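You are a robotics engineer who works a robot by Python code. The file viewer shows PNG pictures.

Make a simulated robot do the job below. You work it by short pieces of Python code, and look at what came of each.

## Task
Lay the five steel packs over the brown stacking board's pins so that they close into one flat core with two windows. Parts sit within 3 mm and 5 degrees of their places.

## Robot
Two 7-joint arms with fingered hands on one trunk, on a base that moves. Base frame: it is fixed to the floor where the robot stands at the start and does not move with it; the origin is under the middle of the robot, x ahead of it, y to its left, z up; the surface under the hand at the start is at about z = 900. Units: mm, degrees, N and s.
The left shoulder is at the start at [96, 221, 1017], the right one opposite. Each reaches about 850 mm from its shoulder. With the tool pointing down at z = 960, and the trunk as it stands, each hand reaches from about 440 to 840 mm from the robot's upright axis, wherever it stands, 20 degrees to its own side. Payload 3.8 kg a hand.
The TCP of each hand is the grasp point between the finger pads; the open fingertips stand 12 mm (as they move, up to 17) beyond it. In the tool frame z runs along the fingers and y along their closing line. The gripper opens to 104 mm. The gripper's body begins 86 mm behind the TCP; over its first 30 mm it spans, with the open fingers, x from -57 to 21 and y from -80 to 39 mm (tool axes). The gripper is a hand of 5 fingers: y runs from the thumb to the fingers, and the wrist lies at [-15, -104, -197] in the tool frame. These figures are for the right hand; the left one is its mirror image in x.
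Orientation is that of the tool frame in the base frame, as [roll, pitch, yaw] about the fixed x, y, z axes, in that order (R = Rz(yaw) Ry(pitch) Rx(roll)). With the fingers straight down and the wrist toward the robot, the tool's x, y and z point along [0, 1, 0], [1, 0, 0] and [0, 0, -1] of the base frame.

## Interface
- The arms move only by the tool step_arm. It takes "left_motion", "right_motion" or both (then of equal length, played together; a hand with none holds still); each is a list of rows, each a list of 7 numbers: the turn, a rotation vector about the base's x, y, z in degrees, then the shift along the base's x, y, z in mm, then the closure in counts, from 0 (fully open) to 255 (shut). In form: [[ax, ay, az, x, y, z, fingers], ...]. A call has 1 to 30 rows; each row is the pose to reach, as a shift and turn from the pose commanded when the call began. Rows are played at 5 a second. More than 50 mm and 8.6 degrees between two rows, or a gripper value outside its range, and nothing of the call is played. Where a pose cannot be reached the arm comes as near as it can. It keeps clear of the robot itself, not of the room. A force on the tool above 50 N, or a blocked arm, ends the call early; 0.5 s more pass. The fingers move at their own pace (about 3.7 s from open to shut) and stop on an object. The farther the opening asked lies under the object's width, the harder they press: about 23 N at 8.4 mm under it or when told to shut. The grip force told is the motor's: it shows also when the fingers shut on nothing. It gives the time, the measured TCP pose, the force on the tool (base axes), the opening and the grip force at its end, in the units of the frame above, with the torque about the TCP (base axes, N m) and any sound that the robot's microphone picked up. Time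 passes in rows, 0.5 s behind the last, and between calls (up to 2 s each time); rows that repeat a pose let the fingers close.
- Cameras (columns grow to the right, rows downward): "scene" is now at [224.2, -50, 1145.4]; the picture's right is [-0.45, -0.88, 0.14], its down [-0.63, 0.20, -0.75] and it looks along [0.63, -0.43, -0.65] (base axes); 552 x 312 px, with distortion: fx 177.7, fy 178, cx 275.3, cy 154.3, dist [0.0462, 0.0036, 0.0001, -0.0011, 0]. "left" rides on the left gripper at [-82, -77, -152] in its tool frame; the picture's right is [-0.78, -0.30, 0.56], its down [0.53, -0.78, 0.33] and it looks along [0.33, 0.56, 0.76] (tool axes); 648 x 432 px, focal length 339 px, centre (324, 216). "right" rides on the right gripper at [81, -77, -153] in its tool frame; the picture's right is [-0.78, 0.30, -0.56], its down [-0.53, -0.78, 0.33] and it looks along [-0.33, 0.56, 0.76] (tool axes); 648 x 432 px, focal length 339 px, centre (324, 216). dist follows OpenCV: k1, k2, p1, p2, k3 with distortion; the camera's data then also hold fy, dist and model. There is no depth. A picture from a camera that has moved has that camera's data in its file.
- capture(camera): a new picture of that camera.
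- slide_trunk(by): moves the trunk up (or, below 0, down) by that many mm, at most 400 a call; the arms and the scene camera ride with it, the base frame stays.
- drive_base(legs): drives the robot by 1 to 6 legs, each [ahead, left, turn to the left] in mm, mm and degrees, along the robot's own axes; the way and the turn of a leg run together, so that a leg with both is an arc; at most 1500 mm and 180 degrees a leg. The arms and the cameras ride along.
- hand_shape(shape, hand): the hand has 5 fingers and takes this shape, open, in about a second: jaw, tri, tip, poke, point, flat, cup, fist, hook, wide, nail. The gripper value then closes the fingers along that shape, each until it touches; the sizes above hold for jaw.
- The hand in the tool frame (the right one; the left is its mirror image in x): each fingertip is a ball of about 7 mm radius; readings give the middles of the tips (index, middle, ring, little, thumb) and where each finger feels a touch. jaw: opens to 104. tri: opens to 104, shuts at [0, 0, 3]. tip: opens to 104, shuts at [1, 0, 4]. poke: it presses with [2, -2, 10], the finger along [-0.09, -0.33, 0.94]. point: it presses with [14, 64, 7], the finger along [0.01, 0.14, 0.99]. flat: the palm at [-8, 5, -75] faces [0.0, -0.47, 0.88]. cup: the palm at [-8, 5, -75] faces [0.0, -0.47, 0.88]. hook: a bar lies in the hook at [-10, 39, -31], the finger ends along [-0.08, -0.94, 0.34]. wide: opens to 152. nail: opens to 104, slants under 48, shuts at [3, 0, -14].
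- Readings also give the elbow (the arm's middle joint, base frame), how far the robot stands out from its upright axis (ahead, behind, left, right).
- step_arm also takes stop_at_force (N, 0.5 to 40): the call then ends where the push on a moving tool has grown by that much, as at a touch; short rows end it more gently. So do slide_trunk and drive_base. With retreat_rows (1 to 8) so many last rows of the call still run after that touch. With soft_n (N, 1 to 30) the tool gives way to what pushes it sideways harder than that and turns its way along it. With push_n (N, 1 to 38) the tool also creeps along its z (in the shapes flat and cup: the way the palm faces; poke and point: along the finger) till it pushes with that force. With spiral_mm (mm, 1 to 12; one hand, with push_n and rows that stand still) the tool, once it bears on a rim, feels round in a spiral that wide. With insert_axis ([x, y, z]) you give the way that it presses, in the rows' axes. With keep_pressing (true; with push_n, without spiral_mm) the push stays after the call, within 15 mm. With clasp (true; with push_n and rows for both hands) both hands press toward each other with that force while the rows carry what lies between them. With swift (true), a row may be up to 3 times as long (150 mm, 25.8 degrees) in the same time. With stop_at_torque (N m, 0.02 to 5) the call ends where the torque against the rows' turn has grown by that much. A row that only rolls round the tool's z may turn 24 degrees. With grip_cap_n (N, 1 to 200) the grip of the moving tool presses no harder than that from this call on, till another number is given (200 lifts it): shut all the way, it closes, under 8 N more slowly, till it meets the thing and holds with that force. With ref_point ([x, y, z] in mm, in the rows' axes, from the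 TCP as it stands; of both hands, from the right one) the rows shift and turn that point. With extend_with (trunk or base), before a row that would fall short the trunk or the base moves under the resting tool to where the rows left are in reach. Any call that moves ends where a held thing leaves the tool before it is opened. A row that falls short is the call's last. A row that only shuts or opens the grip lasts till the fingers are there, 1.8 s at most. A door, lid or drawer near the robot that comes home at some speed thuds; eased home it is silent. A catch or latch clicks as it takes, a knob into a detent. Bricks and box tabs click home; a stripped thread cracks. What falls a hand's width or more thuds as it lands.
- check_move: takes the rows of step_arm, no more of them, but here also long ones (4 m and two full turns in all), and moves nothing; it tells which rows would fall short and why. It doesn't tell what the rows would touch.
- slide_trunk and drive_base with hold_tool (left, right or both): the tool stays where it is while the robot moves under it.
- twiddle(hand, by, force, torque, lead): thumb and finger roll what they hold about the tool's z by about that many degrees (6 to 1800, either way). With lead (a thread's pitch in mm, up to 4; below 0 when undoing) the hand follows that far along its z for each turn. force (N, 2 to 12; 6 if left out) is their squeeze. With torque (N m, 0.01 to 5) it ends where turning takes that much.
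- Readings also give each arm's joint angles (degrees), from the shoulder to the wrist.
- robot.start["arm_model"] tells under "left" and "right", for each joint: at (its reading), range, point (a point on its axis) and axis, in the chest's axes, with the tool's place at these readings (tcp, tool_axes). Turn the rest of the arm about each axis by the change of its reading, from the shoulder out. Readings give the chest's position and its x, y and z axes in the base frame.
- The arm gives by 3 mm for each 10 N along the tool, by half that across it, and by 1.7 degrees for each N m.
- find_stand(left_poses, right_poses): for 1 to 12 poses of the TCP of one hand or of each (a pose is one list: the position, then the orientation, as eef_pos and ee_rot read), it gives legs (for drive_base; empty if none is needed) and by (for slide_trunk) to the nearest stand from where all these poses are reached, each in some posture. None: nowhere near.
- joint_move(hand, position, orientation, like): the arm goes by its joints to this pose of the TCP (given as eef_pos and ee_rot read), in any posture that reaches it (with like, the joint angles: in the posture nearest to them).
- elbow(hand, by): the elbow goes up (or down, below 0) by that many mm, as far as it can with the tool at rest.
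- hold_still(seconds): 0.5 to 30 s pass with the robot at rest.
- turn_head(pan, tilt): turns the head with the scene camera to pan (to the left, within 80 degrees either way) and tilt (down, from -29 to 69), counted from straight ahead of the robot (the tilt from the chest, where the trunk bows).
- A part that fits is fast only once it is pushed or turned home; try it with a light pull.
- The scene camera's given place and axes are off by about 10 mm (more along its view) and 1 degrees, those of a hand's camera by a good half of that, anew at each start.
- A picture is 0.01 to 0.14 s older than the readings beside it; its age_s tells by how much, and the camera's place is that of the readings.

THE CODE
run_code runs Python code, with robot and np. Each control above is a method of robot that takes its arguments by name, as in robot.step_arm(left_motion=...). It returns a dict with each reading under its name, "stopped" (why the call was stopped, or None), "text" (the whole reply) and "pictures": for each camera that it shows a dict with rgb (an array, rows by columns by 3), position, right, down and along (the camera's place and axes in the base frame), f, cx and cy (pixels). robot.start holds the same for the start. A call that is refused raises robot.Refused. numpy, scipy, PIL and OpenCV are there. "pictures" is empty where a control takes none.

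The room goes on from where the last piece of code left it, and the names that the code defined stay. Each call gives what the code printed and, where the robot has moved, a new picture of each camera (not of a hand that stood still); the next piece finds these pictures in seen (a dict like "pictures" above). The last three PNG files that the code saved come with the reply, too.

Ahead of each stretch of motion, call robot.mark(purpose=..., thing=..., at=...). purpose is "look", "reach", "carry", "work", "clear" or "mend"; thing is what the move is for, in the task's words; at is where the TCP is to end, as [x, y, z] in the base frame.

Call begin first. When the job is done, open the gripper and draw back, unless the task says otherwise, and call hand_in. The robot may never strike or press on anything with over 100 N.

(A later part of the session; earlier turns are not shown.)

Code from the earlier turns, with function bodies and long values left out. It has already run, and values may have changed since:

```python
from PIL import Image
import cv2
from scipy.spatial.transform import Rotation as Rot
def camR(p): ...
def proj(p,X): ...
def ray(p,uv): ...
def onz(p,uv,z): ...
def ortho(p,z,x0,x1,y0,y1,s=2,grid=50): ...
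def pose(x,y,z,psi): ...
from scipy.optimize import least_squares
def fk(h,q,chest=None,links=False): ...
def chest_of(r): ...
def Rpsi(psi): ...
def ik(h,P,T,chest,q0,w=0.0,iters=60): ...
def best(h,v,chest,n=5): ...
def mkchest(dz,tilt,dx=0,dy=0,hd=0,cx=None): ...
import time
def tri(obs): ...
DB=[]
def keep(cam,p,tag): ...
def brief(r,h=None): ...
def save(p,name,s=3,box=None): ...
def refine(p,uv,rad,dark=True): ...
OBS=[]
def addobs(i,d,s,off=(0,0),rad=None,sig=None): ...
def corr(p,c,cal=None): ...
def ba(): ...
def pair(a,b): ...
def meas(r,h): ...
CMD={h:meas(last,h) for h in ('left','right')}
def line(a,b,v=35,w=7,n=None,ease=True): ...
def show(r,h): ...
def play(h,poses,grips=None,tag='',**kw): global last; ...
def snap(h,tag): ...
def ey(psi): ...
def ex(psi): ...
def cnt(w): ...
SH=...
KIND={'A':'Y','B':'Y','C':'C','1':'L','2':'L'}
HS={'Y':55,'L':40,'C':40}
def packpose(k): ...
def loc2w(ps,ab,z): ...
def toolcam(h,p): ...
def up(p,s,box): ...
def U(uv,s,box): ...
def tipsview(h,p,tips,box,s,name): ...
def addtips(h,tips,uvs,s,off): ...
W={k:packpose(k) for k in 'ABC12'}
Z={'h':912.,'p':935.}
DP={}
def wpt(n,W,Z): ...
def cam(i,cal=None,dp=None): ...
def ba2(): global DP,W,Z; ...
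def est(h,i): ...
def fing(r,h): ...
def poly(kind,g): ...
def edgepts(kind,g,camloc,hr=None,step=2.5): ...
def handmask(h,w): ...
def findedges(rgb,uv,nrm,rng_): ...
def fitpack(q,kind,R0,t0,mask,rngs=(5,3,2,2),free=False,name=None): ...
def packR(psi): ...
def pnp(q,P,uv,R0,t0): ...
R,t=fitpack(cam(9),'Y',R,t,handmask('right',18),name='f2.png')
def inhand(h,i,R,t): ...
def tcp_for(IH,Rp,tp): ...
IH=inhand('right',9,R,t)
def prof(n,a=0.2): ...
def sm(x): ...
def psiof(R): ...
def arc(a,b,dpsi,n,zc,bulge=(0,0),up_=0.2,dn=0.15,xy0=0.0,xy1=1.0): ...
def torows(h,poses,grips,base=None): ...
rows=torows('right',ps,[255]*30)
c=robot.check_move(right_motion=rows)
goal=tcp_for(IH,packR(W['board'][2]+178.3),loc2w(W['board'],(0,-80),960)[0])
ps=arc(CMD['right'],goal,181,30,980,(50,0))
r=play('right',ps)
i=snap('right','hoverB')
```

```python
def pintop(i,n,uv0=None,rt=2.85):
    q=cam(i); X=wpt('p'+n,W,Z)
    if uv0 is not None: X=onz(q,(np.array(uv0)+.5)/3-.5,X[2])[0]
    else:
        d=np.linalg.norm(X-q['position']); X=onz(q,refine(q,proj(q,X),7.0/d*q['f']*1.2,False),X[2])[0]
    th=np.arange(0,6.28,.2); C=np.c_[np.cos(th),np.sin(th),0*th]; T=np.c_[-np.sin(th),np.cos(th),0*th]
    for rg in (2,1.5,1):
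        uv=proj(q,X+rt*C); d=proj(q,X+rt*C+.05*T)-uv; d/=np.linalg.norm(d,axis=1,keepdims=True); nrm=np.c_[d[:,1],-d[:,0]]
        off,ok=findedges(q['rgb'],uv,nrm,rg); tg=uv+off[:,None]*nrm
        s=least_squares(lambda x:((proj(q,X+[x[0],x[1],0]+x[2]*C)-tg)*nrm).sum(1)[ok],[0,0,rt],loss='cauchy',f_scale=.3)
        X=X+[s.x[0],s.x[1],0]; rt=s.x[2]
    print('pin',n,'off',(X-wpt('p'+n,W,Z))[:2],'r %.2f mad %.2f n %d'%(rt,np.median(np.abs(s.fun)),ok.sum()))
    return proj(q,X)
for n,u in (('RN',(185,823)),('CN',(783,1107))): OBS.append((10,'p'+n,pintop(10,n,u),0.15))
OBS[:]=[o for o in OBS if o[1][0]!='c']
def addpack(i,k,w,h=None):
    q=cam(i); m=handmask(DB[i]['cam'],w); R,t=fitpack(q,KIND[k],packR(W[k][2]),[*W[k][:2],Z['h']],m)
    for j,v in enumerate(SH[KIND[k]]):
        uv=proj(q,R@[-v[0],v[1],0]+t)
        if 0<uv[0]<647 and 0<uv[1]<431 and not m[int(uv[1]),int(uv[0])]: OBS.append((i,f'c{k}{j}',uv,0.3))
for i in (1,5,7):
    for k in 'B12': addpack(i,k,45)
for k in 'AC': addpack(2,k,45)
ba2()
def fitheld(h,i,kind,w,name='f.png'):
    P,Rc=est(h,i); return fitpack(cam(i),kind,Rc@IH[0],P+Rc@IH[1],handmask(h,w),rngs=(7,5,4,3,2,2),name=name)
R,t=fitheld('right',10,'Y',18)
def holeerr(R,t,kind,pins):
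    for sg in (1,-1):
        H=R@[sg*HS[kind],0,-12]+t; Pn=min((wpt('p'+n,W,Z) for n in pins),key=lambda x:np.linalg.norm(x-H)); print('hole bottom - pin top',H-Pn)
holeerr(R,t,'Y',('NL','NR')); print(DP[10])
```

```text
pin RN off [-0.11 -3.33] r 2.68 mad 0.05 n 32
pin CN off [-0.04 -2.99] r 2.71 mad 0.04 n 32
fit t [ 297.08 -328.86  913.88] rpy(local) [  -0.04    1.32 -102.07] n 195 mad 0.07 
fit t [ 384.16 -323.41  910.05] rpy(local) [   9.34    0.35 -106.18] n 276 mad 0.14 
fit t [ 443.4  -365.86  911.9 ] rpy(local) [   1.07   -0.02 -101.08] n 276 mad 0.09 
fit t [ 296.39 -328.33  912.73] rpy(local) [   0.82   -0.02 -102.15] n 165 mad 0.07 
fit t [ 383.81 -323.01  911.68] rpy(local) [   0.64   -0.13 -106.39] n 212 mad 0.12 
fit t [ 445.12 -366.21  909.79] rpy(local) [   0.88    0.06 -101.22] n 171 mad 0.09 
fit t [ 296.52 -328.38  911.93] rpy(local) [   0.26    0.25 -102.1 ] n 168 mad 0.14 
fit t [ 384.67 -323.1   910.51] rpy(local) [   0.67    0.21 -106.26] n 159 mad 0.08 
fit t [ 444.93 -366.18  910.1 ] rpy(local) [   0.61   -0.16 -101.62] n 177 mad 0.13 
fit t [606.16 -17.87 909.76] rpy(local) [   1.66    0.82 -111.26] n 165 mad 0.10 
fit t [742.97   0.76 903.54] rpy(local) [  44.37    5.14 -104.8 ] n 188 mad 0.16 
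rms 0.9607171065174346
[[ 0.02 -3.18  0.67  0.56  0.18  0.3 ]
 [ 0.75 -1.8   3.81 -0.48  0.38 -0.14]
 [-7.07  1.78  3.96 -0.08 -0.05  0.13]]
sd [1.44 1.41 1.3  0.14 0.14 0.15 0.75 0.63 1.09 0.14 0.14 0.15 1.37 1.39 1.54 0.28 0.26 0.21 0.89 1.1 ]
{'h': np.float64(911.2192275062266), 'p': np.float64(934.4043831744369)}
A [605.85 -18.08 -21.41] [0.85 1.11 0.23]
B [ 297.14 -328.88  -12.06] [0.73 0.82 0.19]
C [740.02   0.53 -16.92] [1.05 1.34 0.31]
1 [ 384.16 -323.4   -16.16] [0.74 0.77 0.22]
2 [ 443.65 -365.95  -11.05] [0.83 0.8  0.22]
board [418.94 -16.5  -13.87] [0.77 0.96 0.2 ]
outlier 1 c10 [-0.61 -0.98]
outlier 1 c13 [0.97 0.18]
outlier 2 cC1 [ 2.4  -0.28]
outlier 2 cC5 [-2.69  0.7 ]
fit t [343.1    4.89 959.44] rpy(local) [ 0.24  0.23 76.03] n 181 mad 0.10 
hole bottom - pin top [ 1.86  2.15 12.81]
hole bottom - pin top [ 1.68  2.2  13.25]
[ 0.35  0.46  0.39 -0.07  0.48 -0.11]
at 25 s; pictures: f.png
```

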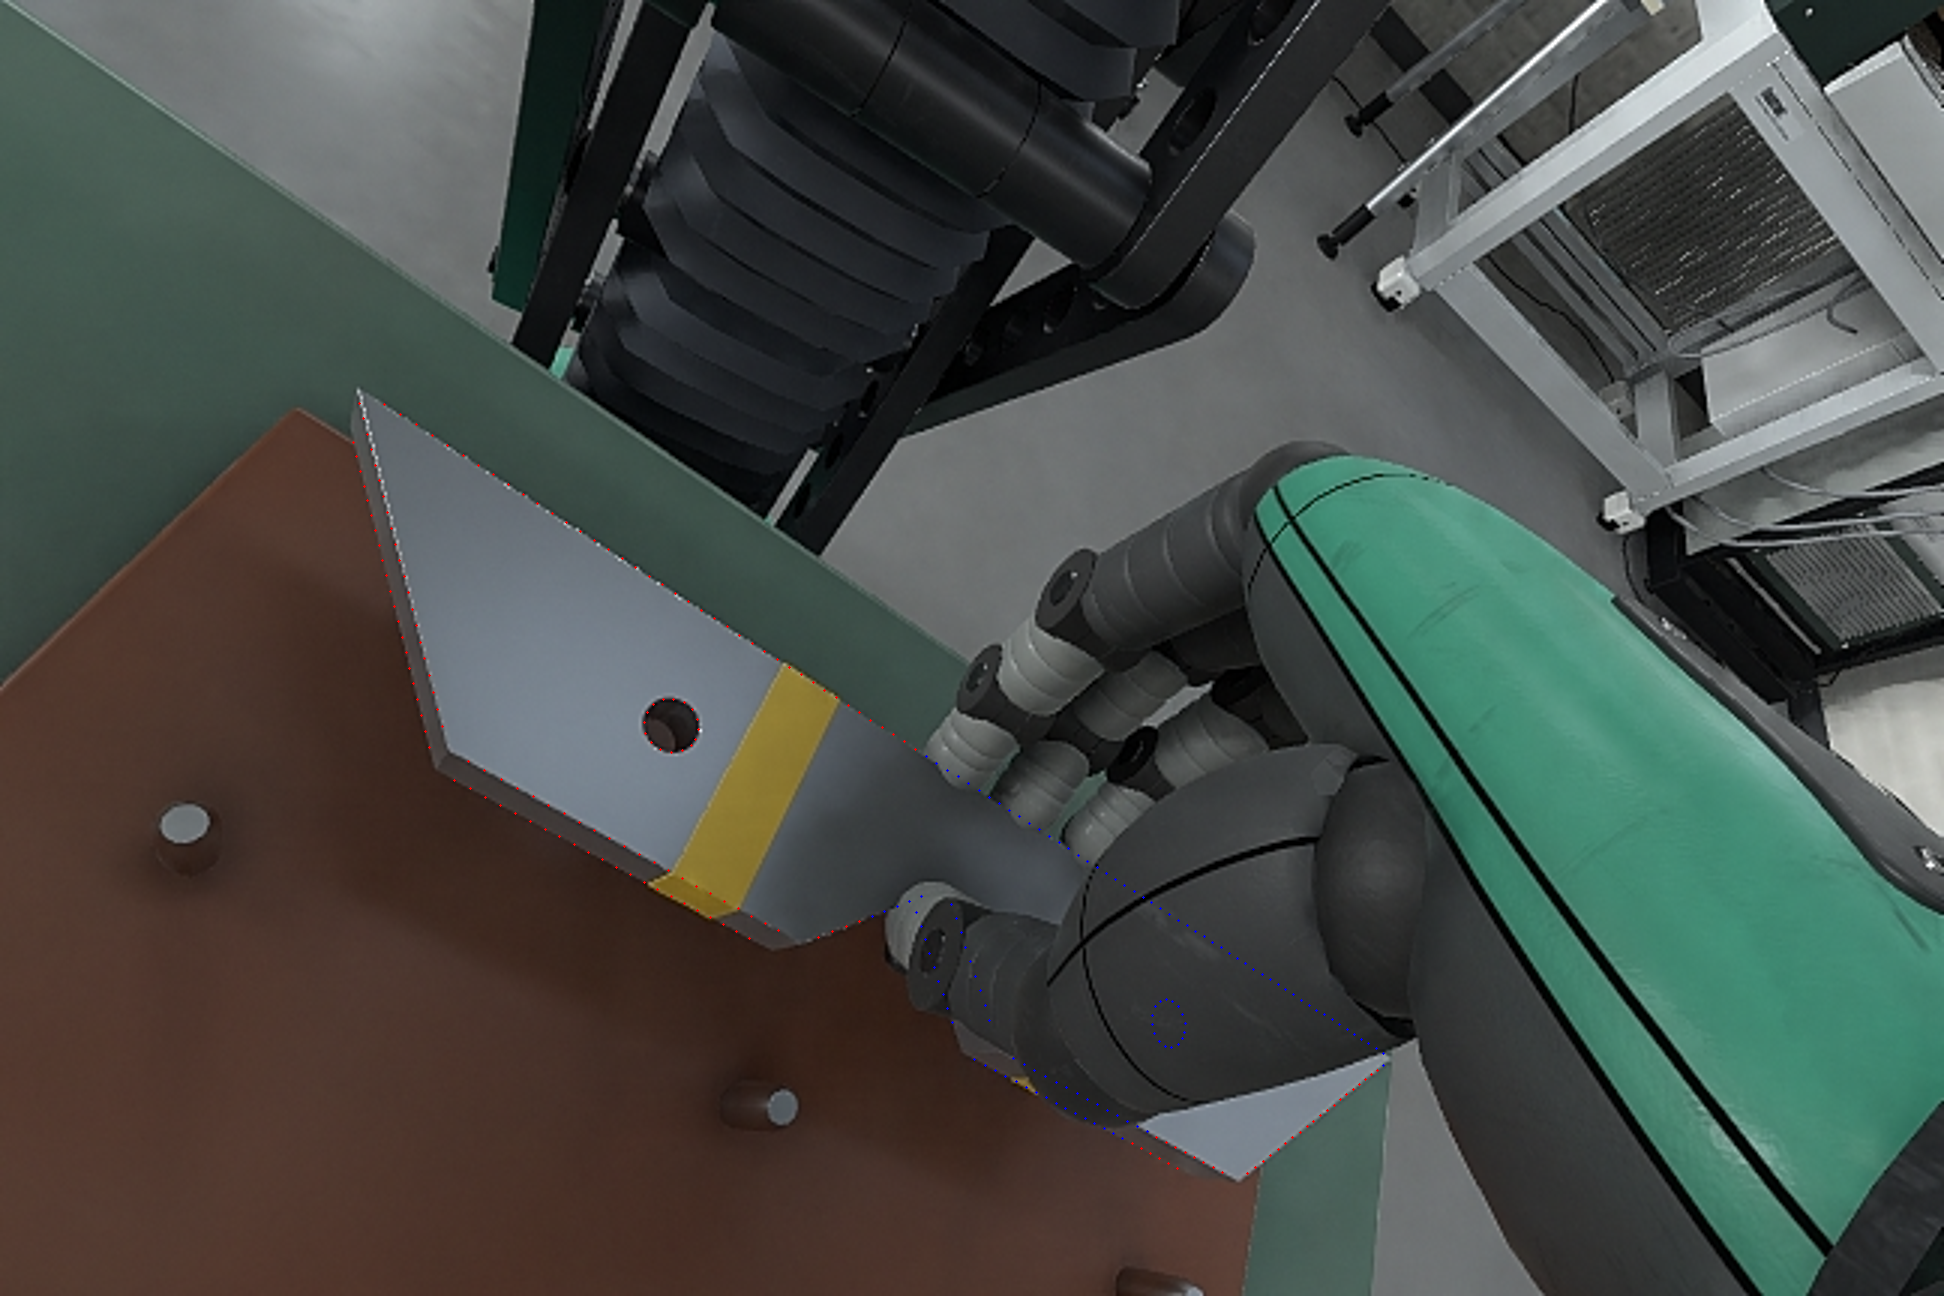

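```python
OBS[:]=[o for o in OBS if not ((o[0]==1 and o[1][:2]=='c1') or (o[0]==2 and o[1][:2]=='cC'))]
_ls=least_squares
def ba3():
    global least_squares
    least_squares=lambda f,x0,**k:_ls(f,x0,method='lm',x_scale=1.0,max_nfev=1500)
    try: ba2()
    finally: least_squares=_ls
t0=time.time(); ba3(); print(time.time()-t0)
R,t=fitheld('right',10,'Y',18,None); holeerr(R,t,'Y',('NL','NR')); print(DP)
```

```text
rms 0.4067026488904157
[[ 1.97 -3.07  1.23  0.59  0.1   0.27]
 [ 0.75 -1.72  4.   -0.47  0.44 -0.15]
 [-7.65  1.5   3.18 -0.16  0.1  -0.02]]
sd [1.19 1.25 0.94 0.13 0.13 0.14 0.6  0.52 0.67 0.12 0.12 0.13 1.26 1.34 1.39 0.27 0.24 0.18 0.51 0.71]
{'h': np.float64(911.5657676013535), 'p': np.float64(934.4087143606127)}
A [605.34 -19.27 -21.26] [0.74 0.87 0.21]
B [ 297.15 -329.74  -12.07] [0.59 0.55 0.17]
C [739.53  -0.7  -16.85] [0.98 1.13 0.47]
1 [ 384.09 -324.33  -16.09] [0.6  0.51 0.21]
2 [ 443.62 -366.86  -11.  ] [0.68 0.56 0.19]
board [418.59 -17.83 -13.79] [0.66 0.61 0.16]
0.62552809715271
fit t [342.7    3.67 959.17] rpy(local) [ 0.13  0.61 76.15] n 181 mad 0.10 
hole bottom - pin top [ 1.81  2.29 12.18]
hole bottom - pin top [ 1.71  2.32 13.35]
{0: array([-0.2 , -0.17,  0.04,  0.01, -0.03,  0.02]), 1: array([ 0.23, -0.37, -0.16, -0.  ,  0.04,  0.04]), 2: array([-0.22, -0.02,  0.04, -0.01,  0.01, -0.  ]), 4: array([ 0.22,  0.13, -0.04,  0.  ,  0.03, -0.01]), 5: array([-0.03,  0.53,  0.1 , -0.01, -0.01, -0.02]), 7: array([ 0.51, -0.  , -0.  , -0.03,  0.04, -0.01]), 10: array([ 0.51,  0.  ,  0.  ,  0.01,  0.02, -0.02])}
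at 25 s; pictures: none, as the robot has not moved
```

```python
def localize(i,pins):
    obs=[(n,pintop(i,n,u)) for n,u in pins.items()]
    def res(x): return np.r_[np.concatenate([(proj(cam(i,None,{i:x}),wpt('p'+n,W,Z))-uv)/.15 for n,uv in obs]),x/[.8,.8,.8,.1,.1,.1]]
    s=least_squares(res,np.zeros(6)); DP[i]=s.x; print('dp',s.x,'res px',s.fun[:-6]*.15)
    OBS[:]=[o for o in OBS if not(o[0]==i and o[1][0]=='p')]+[(i,'p'+n,uv,0.15) for n,uv in obs]
def corrected(h,R,t,ab,dpsi,dz,tilt=0.0):
    Rg=packR(W['board'][2]+dpsi); rv=Rot.from_matrix(Rg@R.T).as_rotvec()*[tilt,tilt,1]; D=Rot.from_rotvec(rv).as_matrix()
    b=R@[0,0,-12]+t; g=loc2w(W['board'],ab,b[2]+dz)[0]
    print('correction',g-b,np.degrees(rv)); P,Rc=CMD[h]
    return g+D@(P-b),D@Rc
IH=inhand('right',10,R,t)
g=corrected('right',R,t,(0,-80),180,-9.5)
r=play('right',line(CMD['right'],g,n=4))
i=snap('right','nearB'); localize(i,dict(RN=None,CN=None))
R,t=fitheld('right',i,'Y',18); holeerr(R,t,'Y',('NL','NR'))
```

```text
correction [-1.76 -2.31 -9.5 ] [ 0.   -0.    0.06]
right t 26.2 pos [330.4   3.3 950.2] rot [-179.4, -1.2, -102.3] F [-0.5, -0.2, -7.0] M [0.03, 0.04, 0.02] w 17.5 gf 22.7 stopped None
DB 11 right nearB
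pin RN off [ 1.19 -0.75] r 2.67 mad 0.04 n 32
pin CN off [ 1.34 -0.21] r 2.67 mad 0.06 n 32
dp [ 0.17 -0.53  1.52  0.04  0.03  0.01] res px [ 0.02  0.01 -0.03 -0.02]
fit t [340.43   0.39 948.81] rpy(local) [ 0.16  0.69 76.57] n 181 mad 0.09 
hole bottom - pin top [-0.87 -0.9   1.75]
hole bottom - pin top [-0.18 -1.06  3.07]
at 26 s; pictures: scene, right, f.png
```

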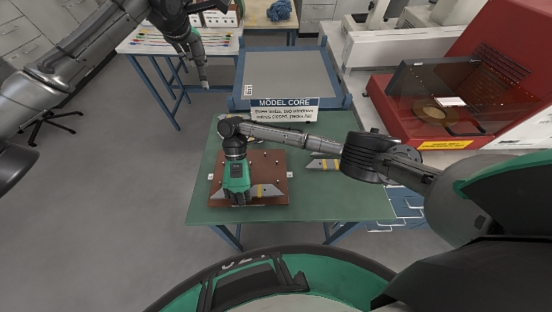

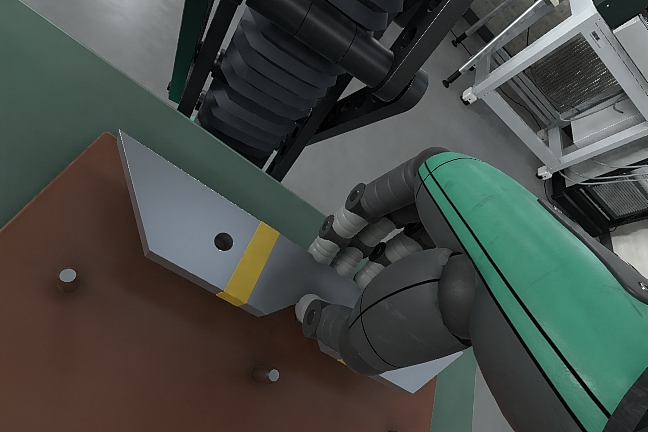

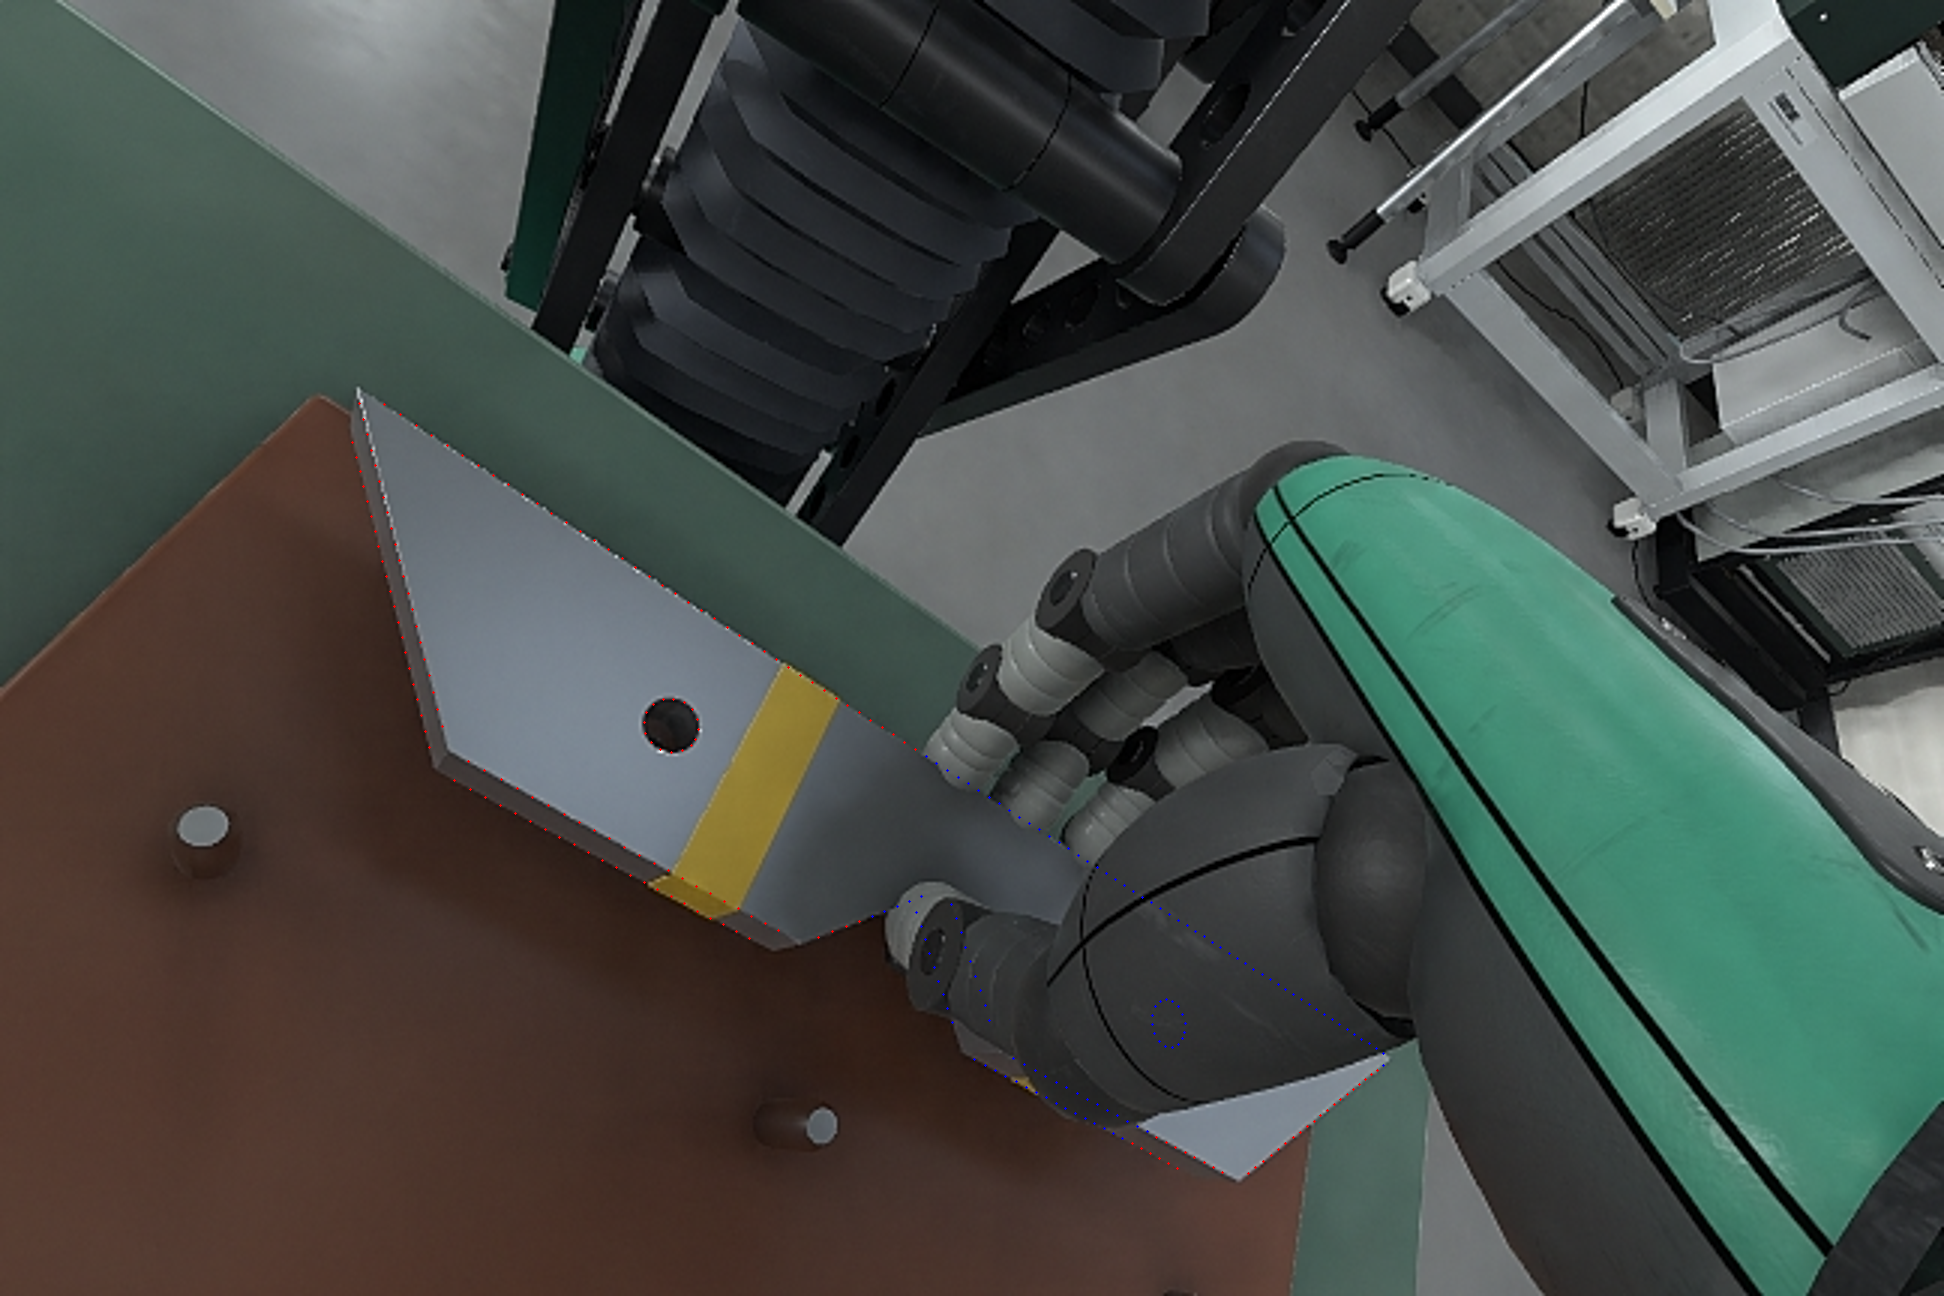

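```python
def blend(a,b,s): return a[0]+(b[0]-a[0])*s,Rot.from_rotvec(Rot.from_matrix(b[1]@a[1].T).as_rotvec()*s).as_matrix()@a[1]
g=blend(CMD['right'],corrected('right',R,t,(0,-80),180,0,tilt=0.6),0.8)
dz=np.cumsum([0.3,1,1.3,1.5,1.5,2,2.5,3,3,3,2.5,1.5,1.2,1,1,1])
r=play('right',[(g[0]-[0,0,d],g[1]) for d in dz],stop_at_force=5); fing(r,'right'); print(g[0])
i=snap('right','inB'); localize(i,dict(RN=None,CN=None))
R,t=fitheld('right',i,'Y',18); holeerr(R,t,'Y',('NL','NR'))
```

```text
correction [0.52 0.98 0.  ] [ 0.38 -0.19 -0.37]
right t 29.8 pos [331.7   4.8 928.6] rot [-179.0, -0.7, -102.9] F [0.4, 0.9, -3.6] M [0.04, 0.05, 0.02] w 17.3 gf 22.2 stopped stopped in row 15 (right hand): the force on the tool changed by as much as was asked; the commanded pose now lies on the row's line, as far along as the tool got
['right_fingertips: [[6.1, 16.6, 4.5], [-10.6, 16.4, 3.2], [-27.4, 14.9, 0.3], [-43.0, 13.9, -11.4], [0.5, -16.1, 1.3]]', 'right_touch: [[6.2, 11.0, 4.6], [-11.1, 10.0, 2.9], [-28.2, 11.5, 0.5], -, [-1.0, -11.7, 2.0]]']
[331.64   4.93 950.55]
DB 12 right inB
pin RN off [-0.75  0.03] r 2.67 mad 0.05 n 32
pin CN off [-0.52  0.34] r 2.67 mad 0.05 n 32
dp [-0.39  0.63  0.11  0.01 -0.03 -0.06] res px [-0.01  0.03  0.   -0.03]
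fit t [340.52   1.45 926.28] rpy(local) [ 0.03  0.14 76.23] n 180 mad 0.10 
hole bottom - pin top [ -0.41   0.18 -20.26]
hole bottom - pin top [ -0.37   0.17 -19.99]
at 30 s; pictures: scene, right, f.png
```

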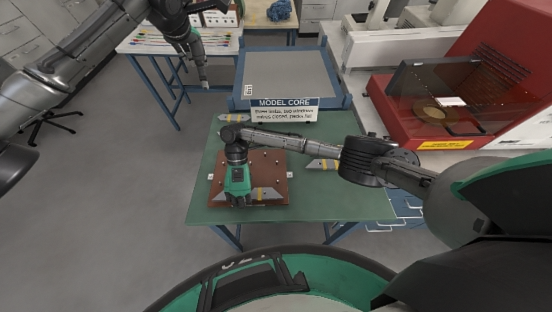

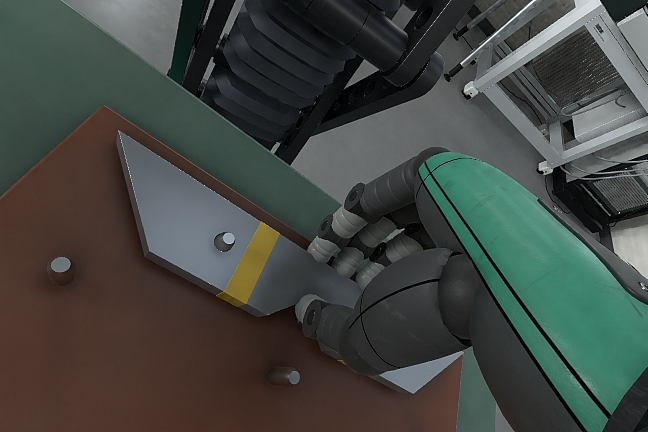

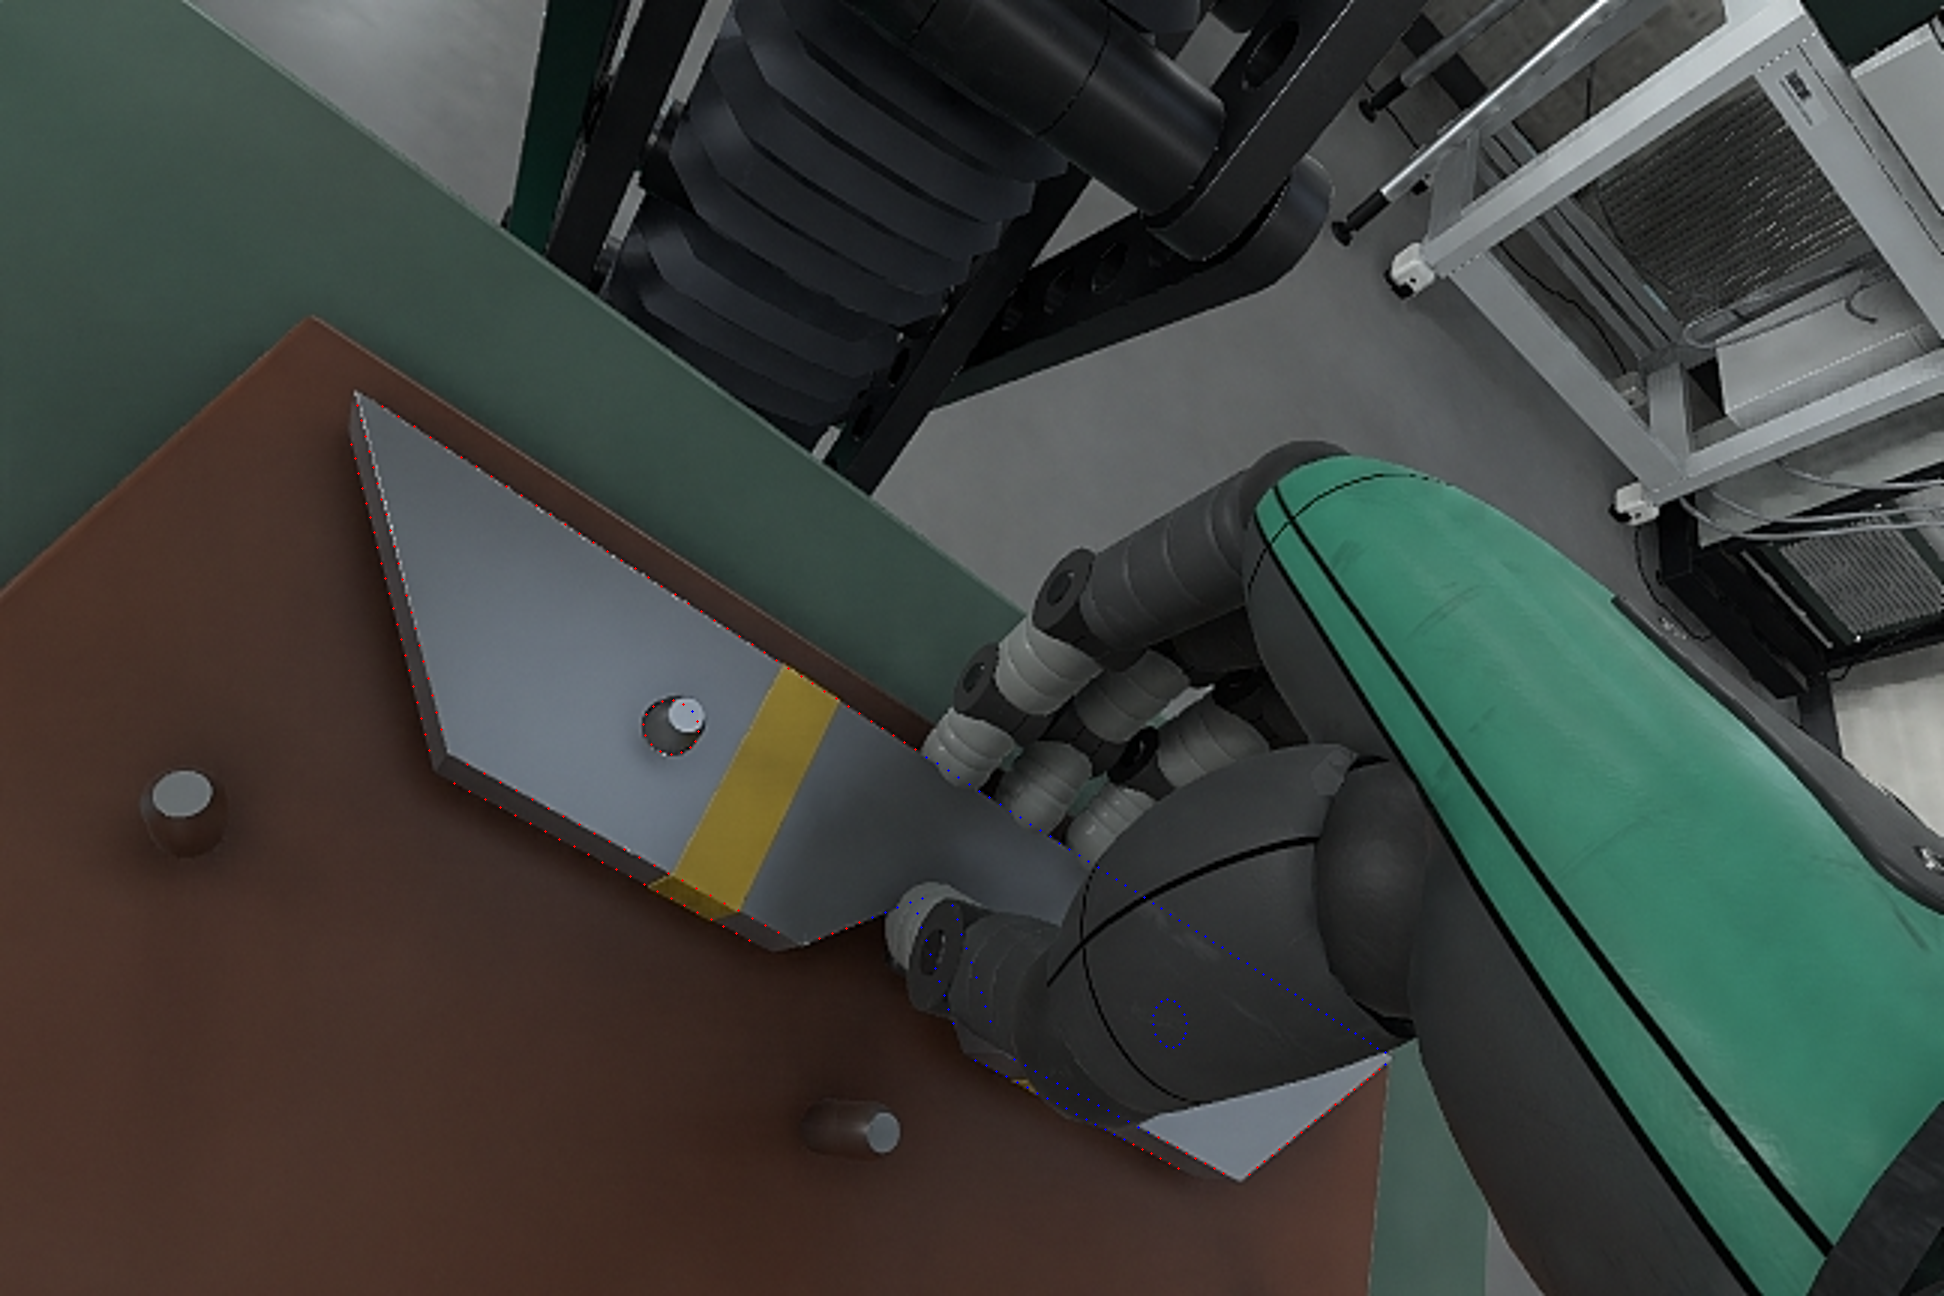

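```python
OBS.append((12,'pNR',pintop(12,'NR',(685,715)),0.15)); ba3()
q=cam(12); box=np.array((250,350,320,400)); im=up(q,14,tuple(box)); im=np.clip(im.astype(float)*2.2,0,255).astype(np.uint8)
th=np.arange(0,6.3,.1)
for d,col in ((20,(0,255,0)),(22,(0,0,255))):
    X=wpt('pCN',W,Z)+np.c_[4*np.cos(th),4*np.sin(th),-d+0*th]; cv2.polylines(im,[U(proj(q,X),14,box)],True,col,1)
Image.fromarray(im).save('z.png')
CMD['right']=(np.array([331.6,4.9,927.8]),g[1])
g1=loc2w(W['1'],(0,0),0)[0]; R1=Rpsi(W['1'][2]+180)
pp=[(CMD['right'][0]+[0,0,50],g[1]),(g1+[0,0,975],R1),(g1+[0,0,912],R1),(g1+[0,0,975],R1),(loc2w(W['board'],(-100,0),975)[0],Rpsi(120)),(loc2w(W['board'],(100,0),975)[0],Rpsi(76)),(loc2w(W['board'],(100,0),926)[0],Rpsi(76))]
print(robot.check_move(right_motion=torows('right',pp,[140]*len(pp)))['text'])
```

```text
pin NR off [ 0.02 -0.03] r 2.62 mad 0.06 n 32
rms 0.41110598520987846
[[ 1.99 -3.46  1.26  0.57  0.1   0.28]
 [ 0.82 -1.64  4.24 -0.44  0.44 -0.15]
 [-7.63  1.54  3.22 -0.14  0.1  -0.03]]
sd [1.09 1.17 0.88 0.12 0.13 0.13 0.56 0.47 0.6  0.11 0.12 0.12 1.26 1.33 1.37 0.27 0.24 0.18 0.5  0.63]
{'h': np.float64(911.5353684445395), 'p': np.float64(934.6077504491202)}
A [605.5  -19.31 -21.26] [0.61 0.83 0.2 ]
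B [ 297.3  -329.89  -12.06] [0.54 0.45 0.16]
C [739.71  -0.74 -16.85] [0.86 1.1  0.47]
1 [ 384.25 -324.45  -16.08] [0.55 0.43 0.2 ]
2 [ 443.79 -366.98  -11.  ] [0.64 0.5  0.18]
board [418.71 -17.88 -13.81] [0.5  0.52 0.15]
every row is in reach
right fingertips at the last pose, as now bent (base frame): [[441.0, 96.0, 922.0], [457.0, 92.0, 923.0], [473.0, 87.0, 926.0], [488.0, 82.0, 938.0], [439.0, 63.0, 924.0]]
at 30 s; pictures: scene, z.png
```

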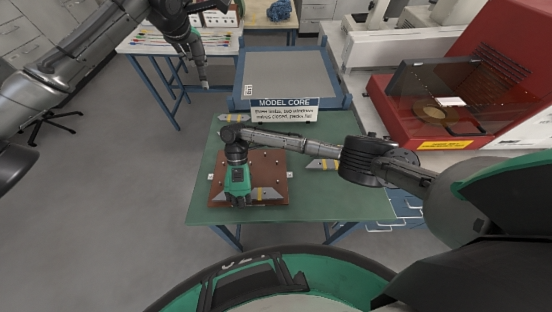

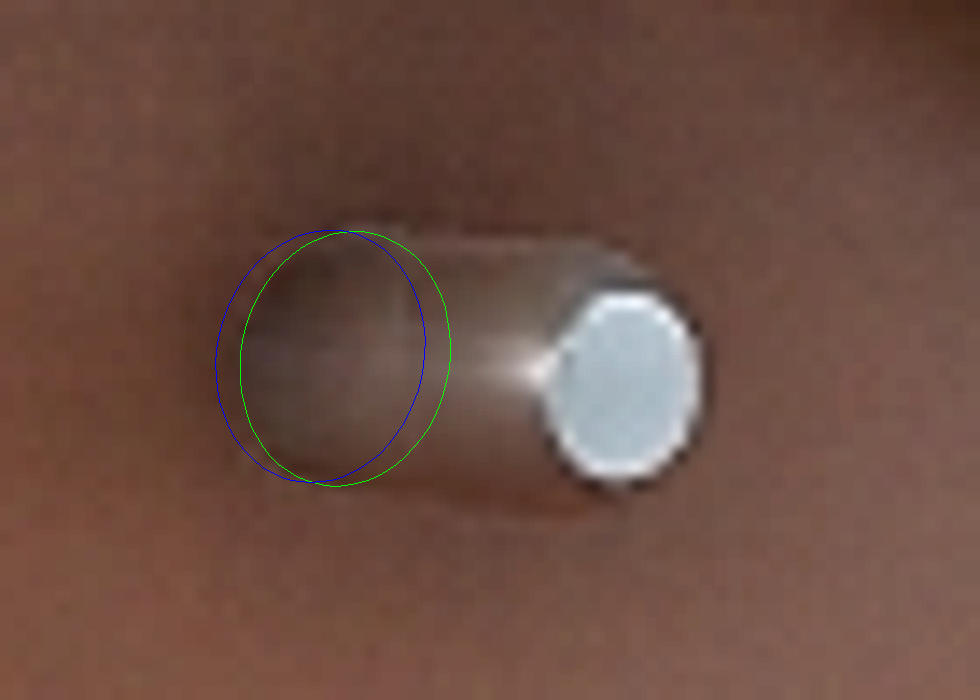

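```python
P,Rc=CMD['right']
robot.mark(purpose='clear',thing='steel pack (near yoke)',at=[float(P[0]),float(P[1]),972])
r=play('right',[(P+[0,0,d],Rc) for d in (0,1,5,14,28,44)],[cnt(35)]*6); fing(r,'right')
i=snap('right','afterB'); save(DB[i]['p'],'r1.png',2)
assert not r['stopped'] and r['right_gripper_width']>30
robot.mark(purpose='reach',thing='steel pack (left outer limb)',at=[float(g1[0]),float(g1[1]),913])
ps=arc(CMD['right'],(g1+[0,0,942],R1),0,15,980,up_=0.2,dn=0.4)
r=play('right',ps,cnt(49)); fing(r,'right'); print(r['right_joint angles'])
i=snap('right','over1'); save(DB[i]['p'],'r.png'); print(est('right',i)[0],CMD['right'][0])
```

```text
right t 32.3 pos [331.7   4.4 972.2] rot [-179.0, -0.6, -102.8] F [-0.3, -1.0, 0.2] M [0.01, 0.01, 0.02] w 34.8 gf 0.0 stopped None
['right_fingertips: [[6.4, 24.4, 3.9], [-10.2, 23.9, 4.1], [-27.7, 25.0, 0.2], [-42.5, 27.4, -12.3], [0.2, -26.2, 2.9]]']
DB 13 right afterB
right t 35.8 pos [ 384.1 -326.6  943.4] rot [179.9, 0.1, -105.9] F [-0.5, -0.2, 0.8] M [0.01, -0.02, -0.02] w 47.2 gf 0.1 stopped None
['right_fingertips: [[6.2, 31.8, 4.0], [-11.1, 31.4, 3.3], [-27.0, 32.8, -0.2], [-41.3, 33.5, -11.9], [0.5, -32.1, 3.5]]']
[49.4, 46.7, -66.0, 68.2, 88.3, -104.5, -145.4]
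DB 14 right over1
[ 384.68 -326.59  943.36] [ 384.25 -324.45  942.  ]
at 36 s; pictures: scene, right, r1.png, r.png
```

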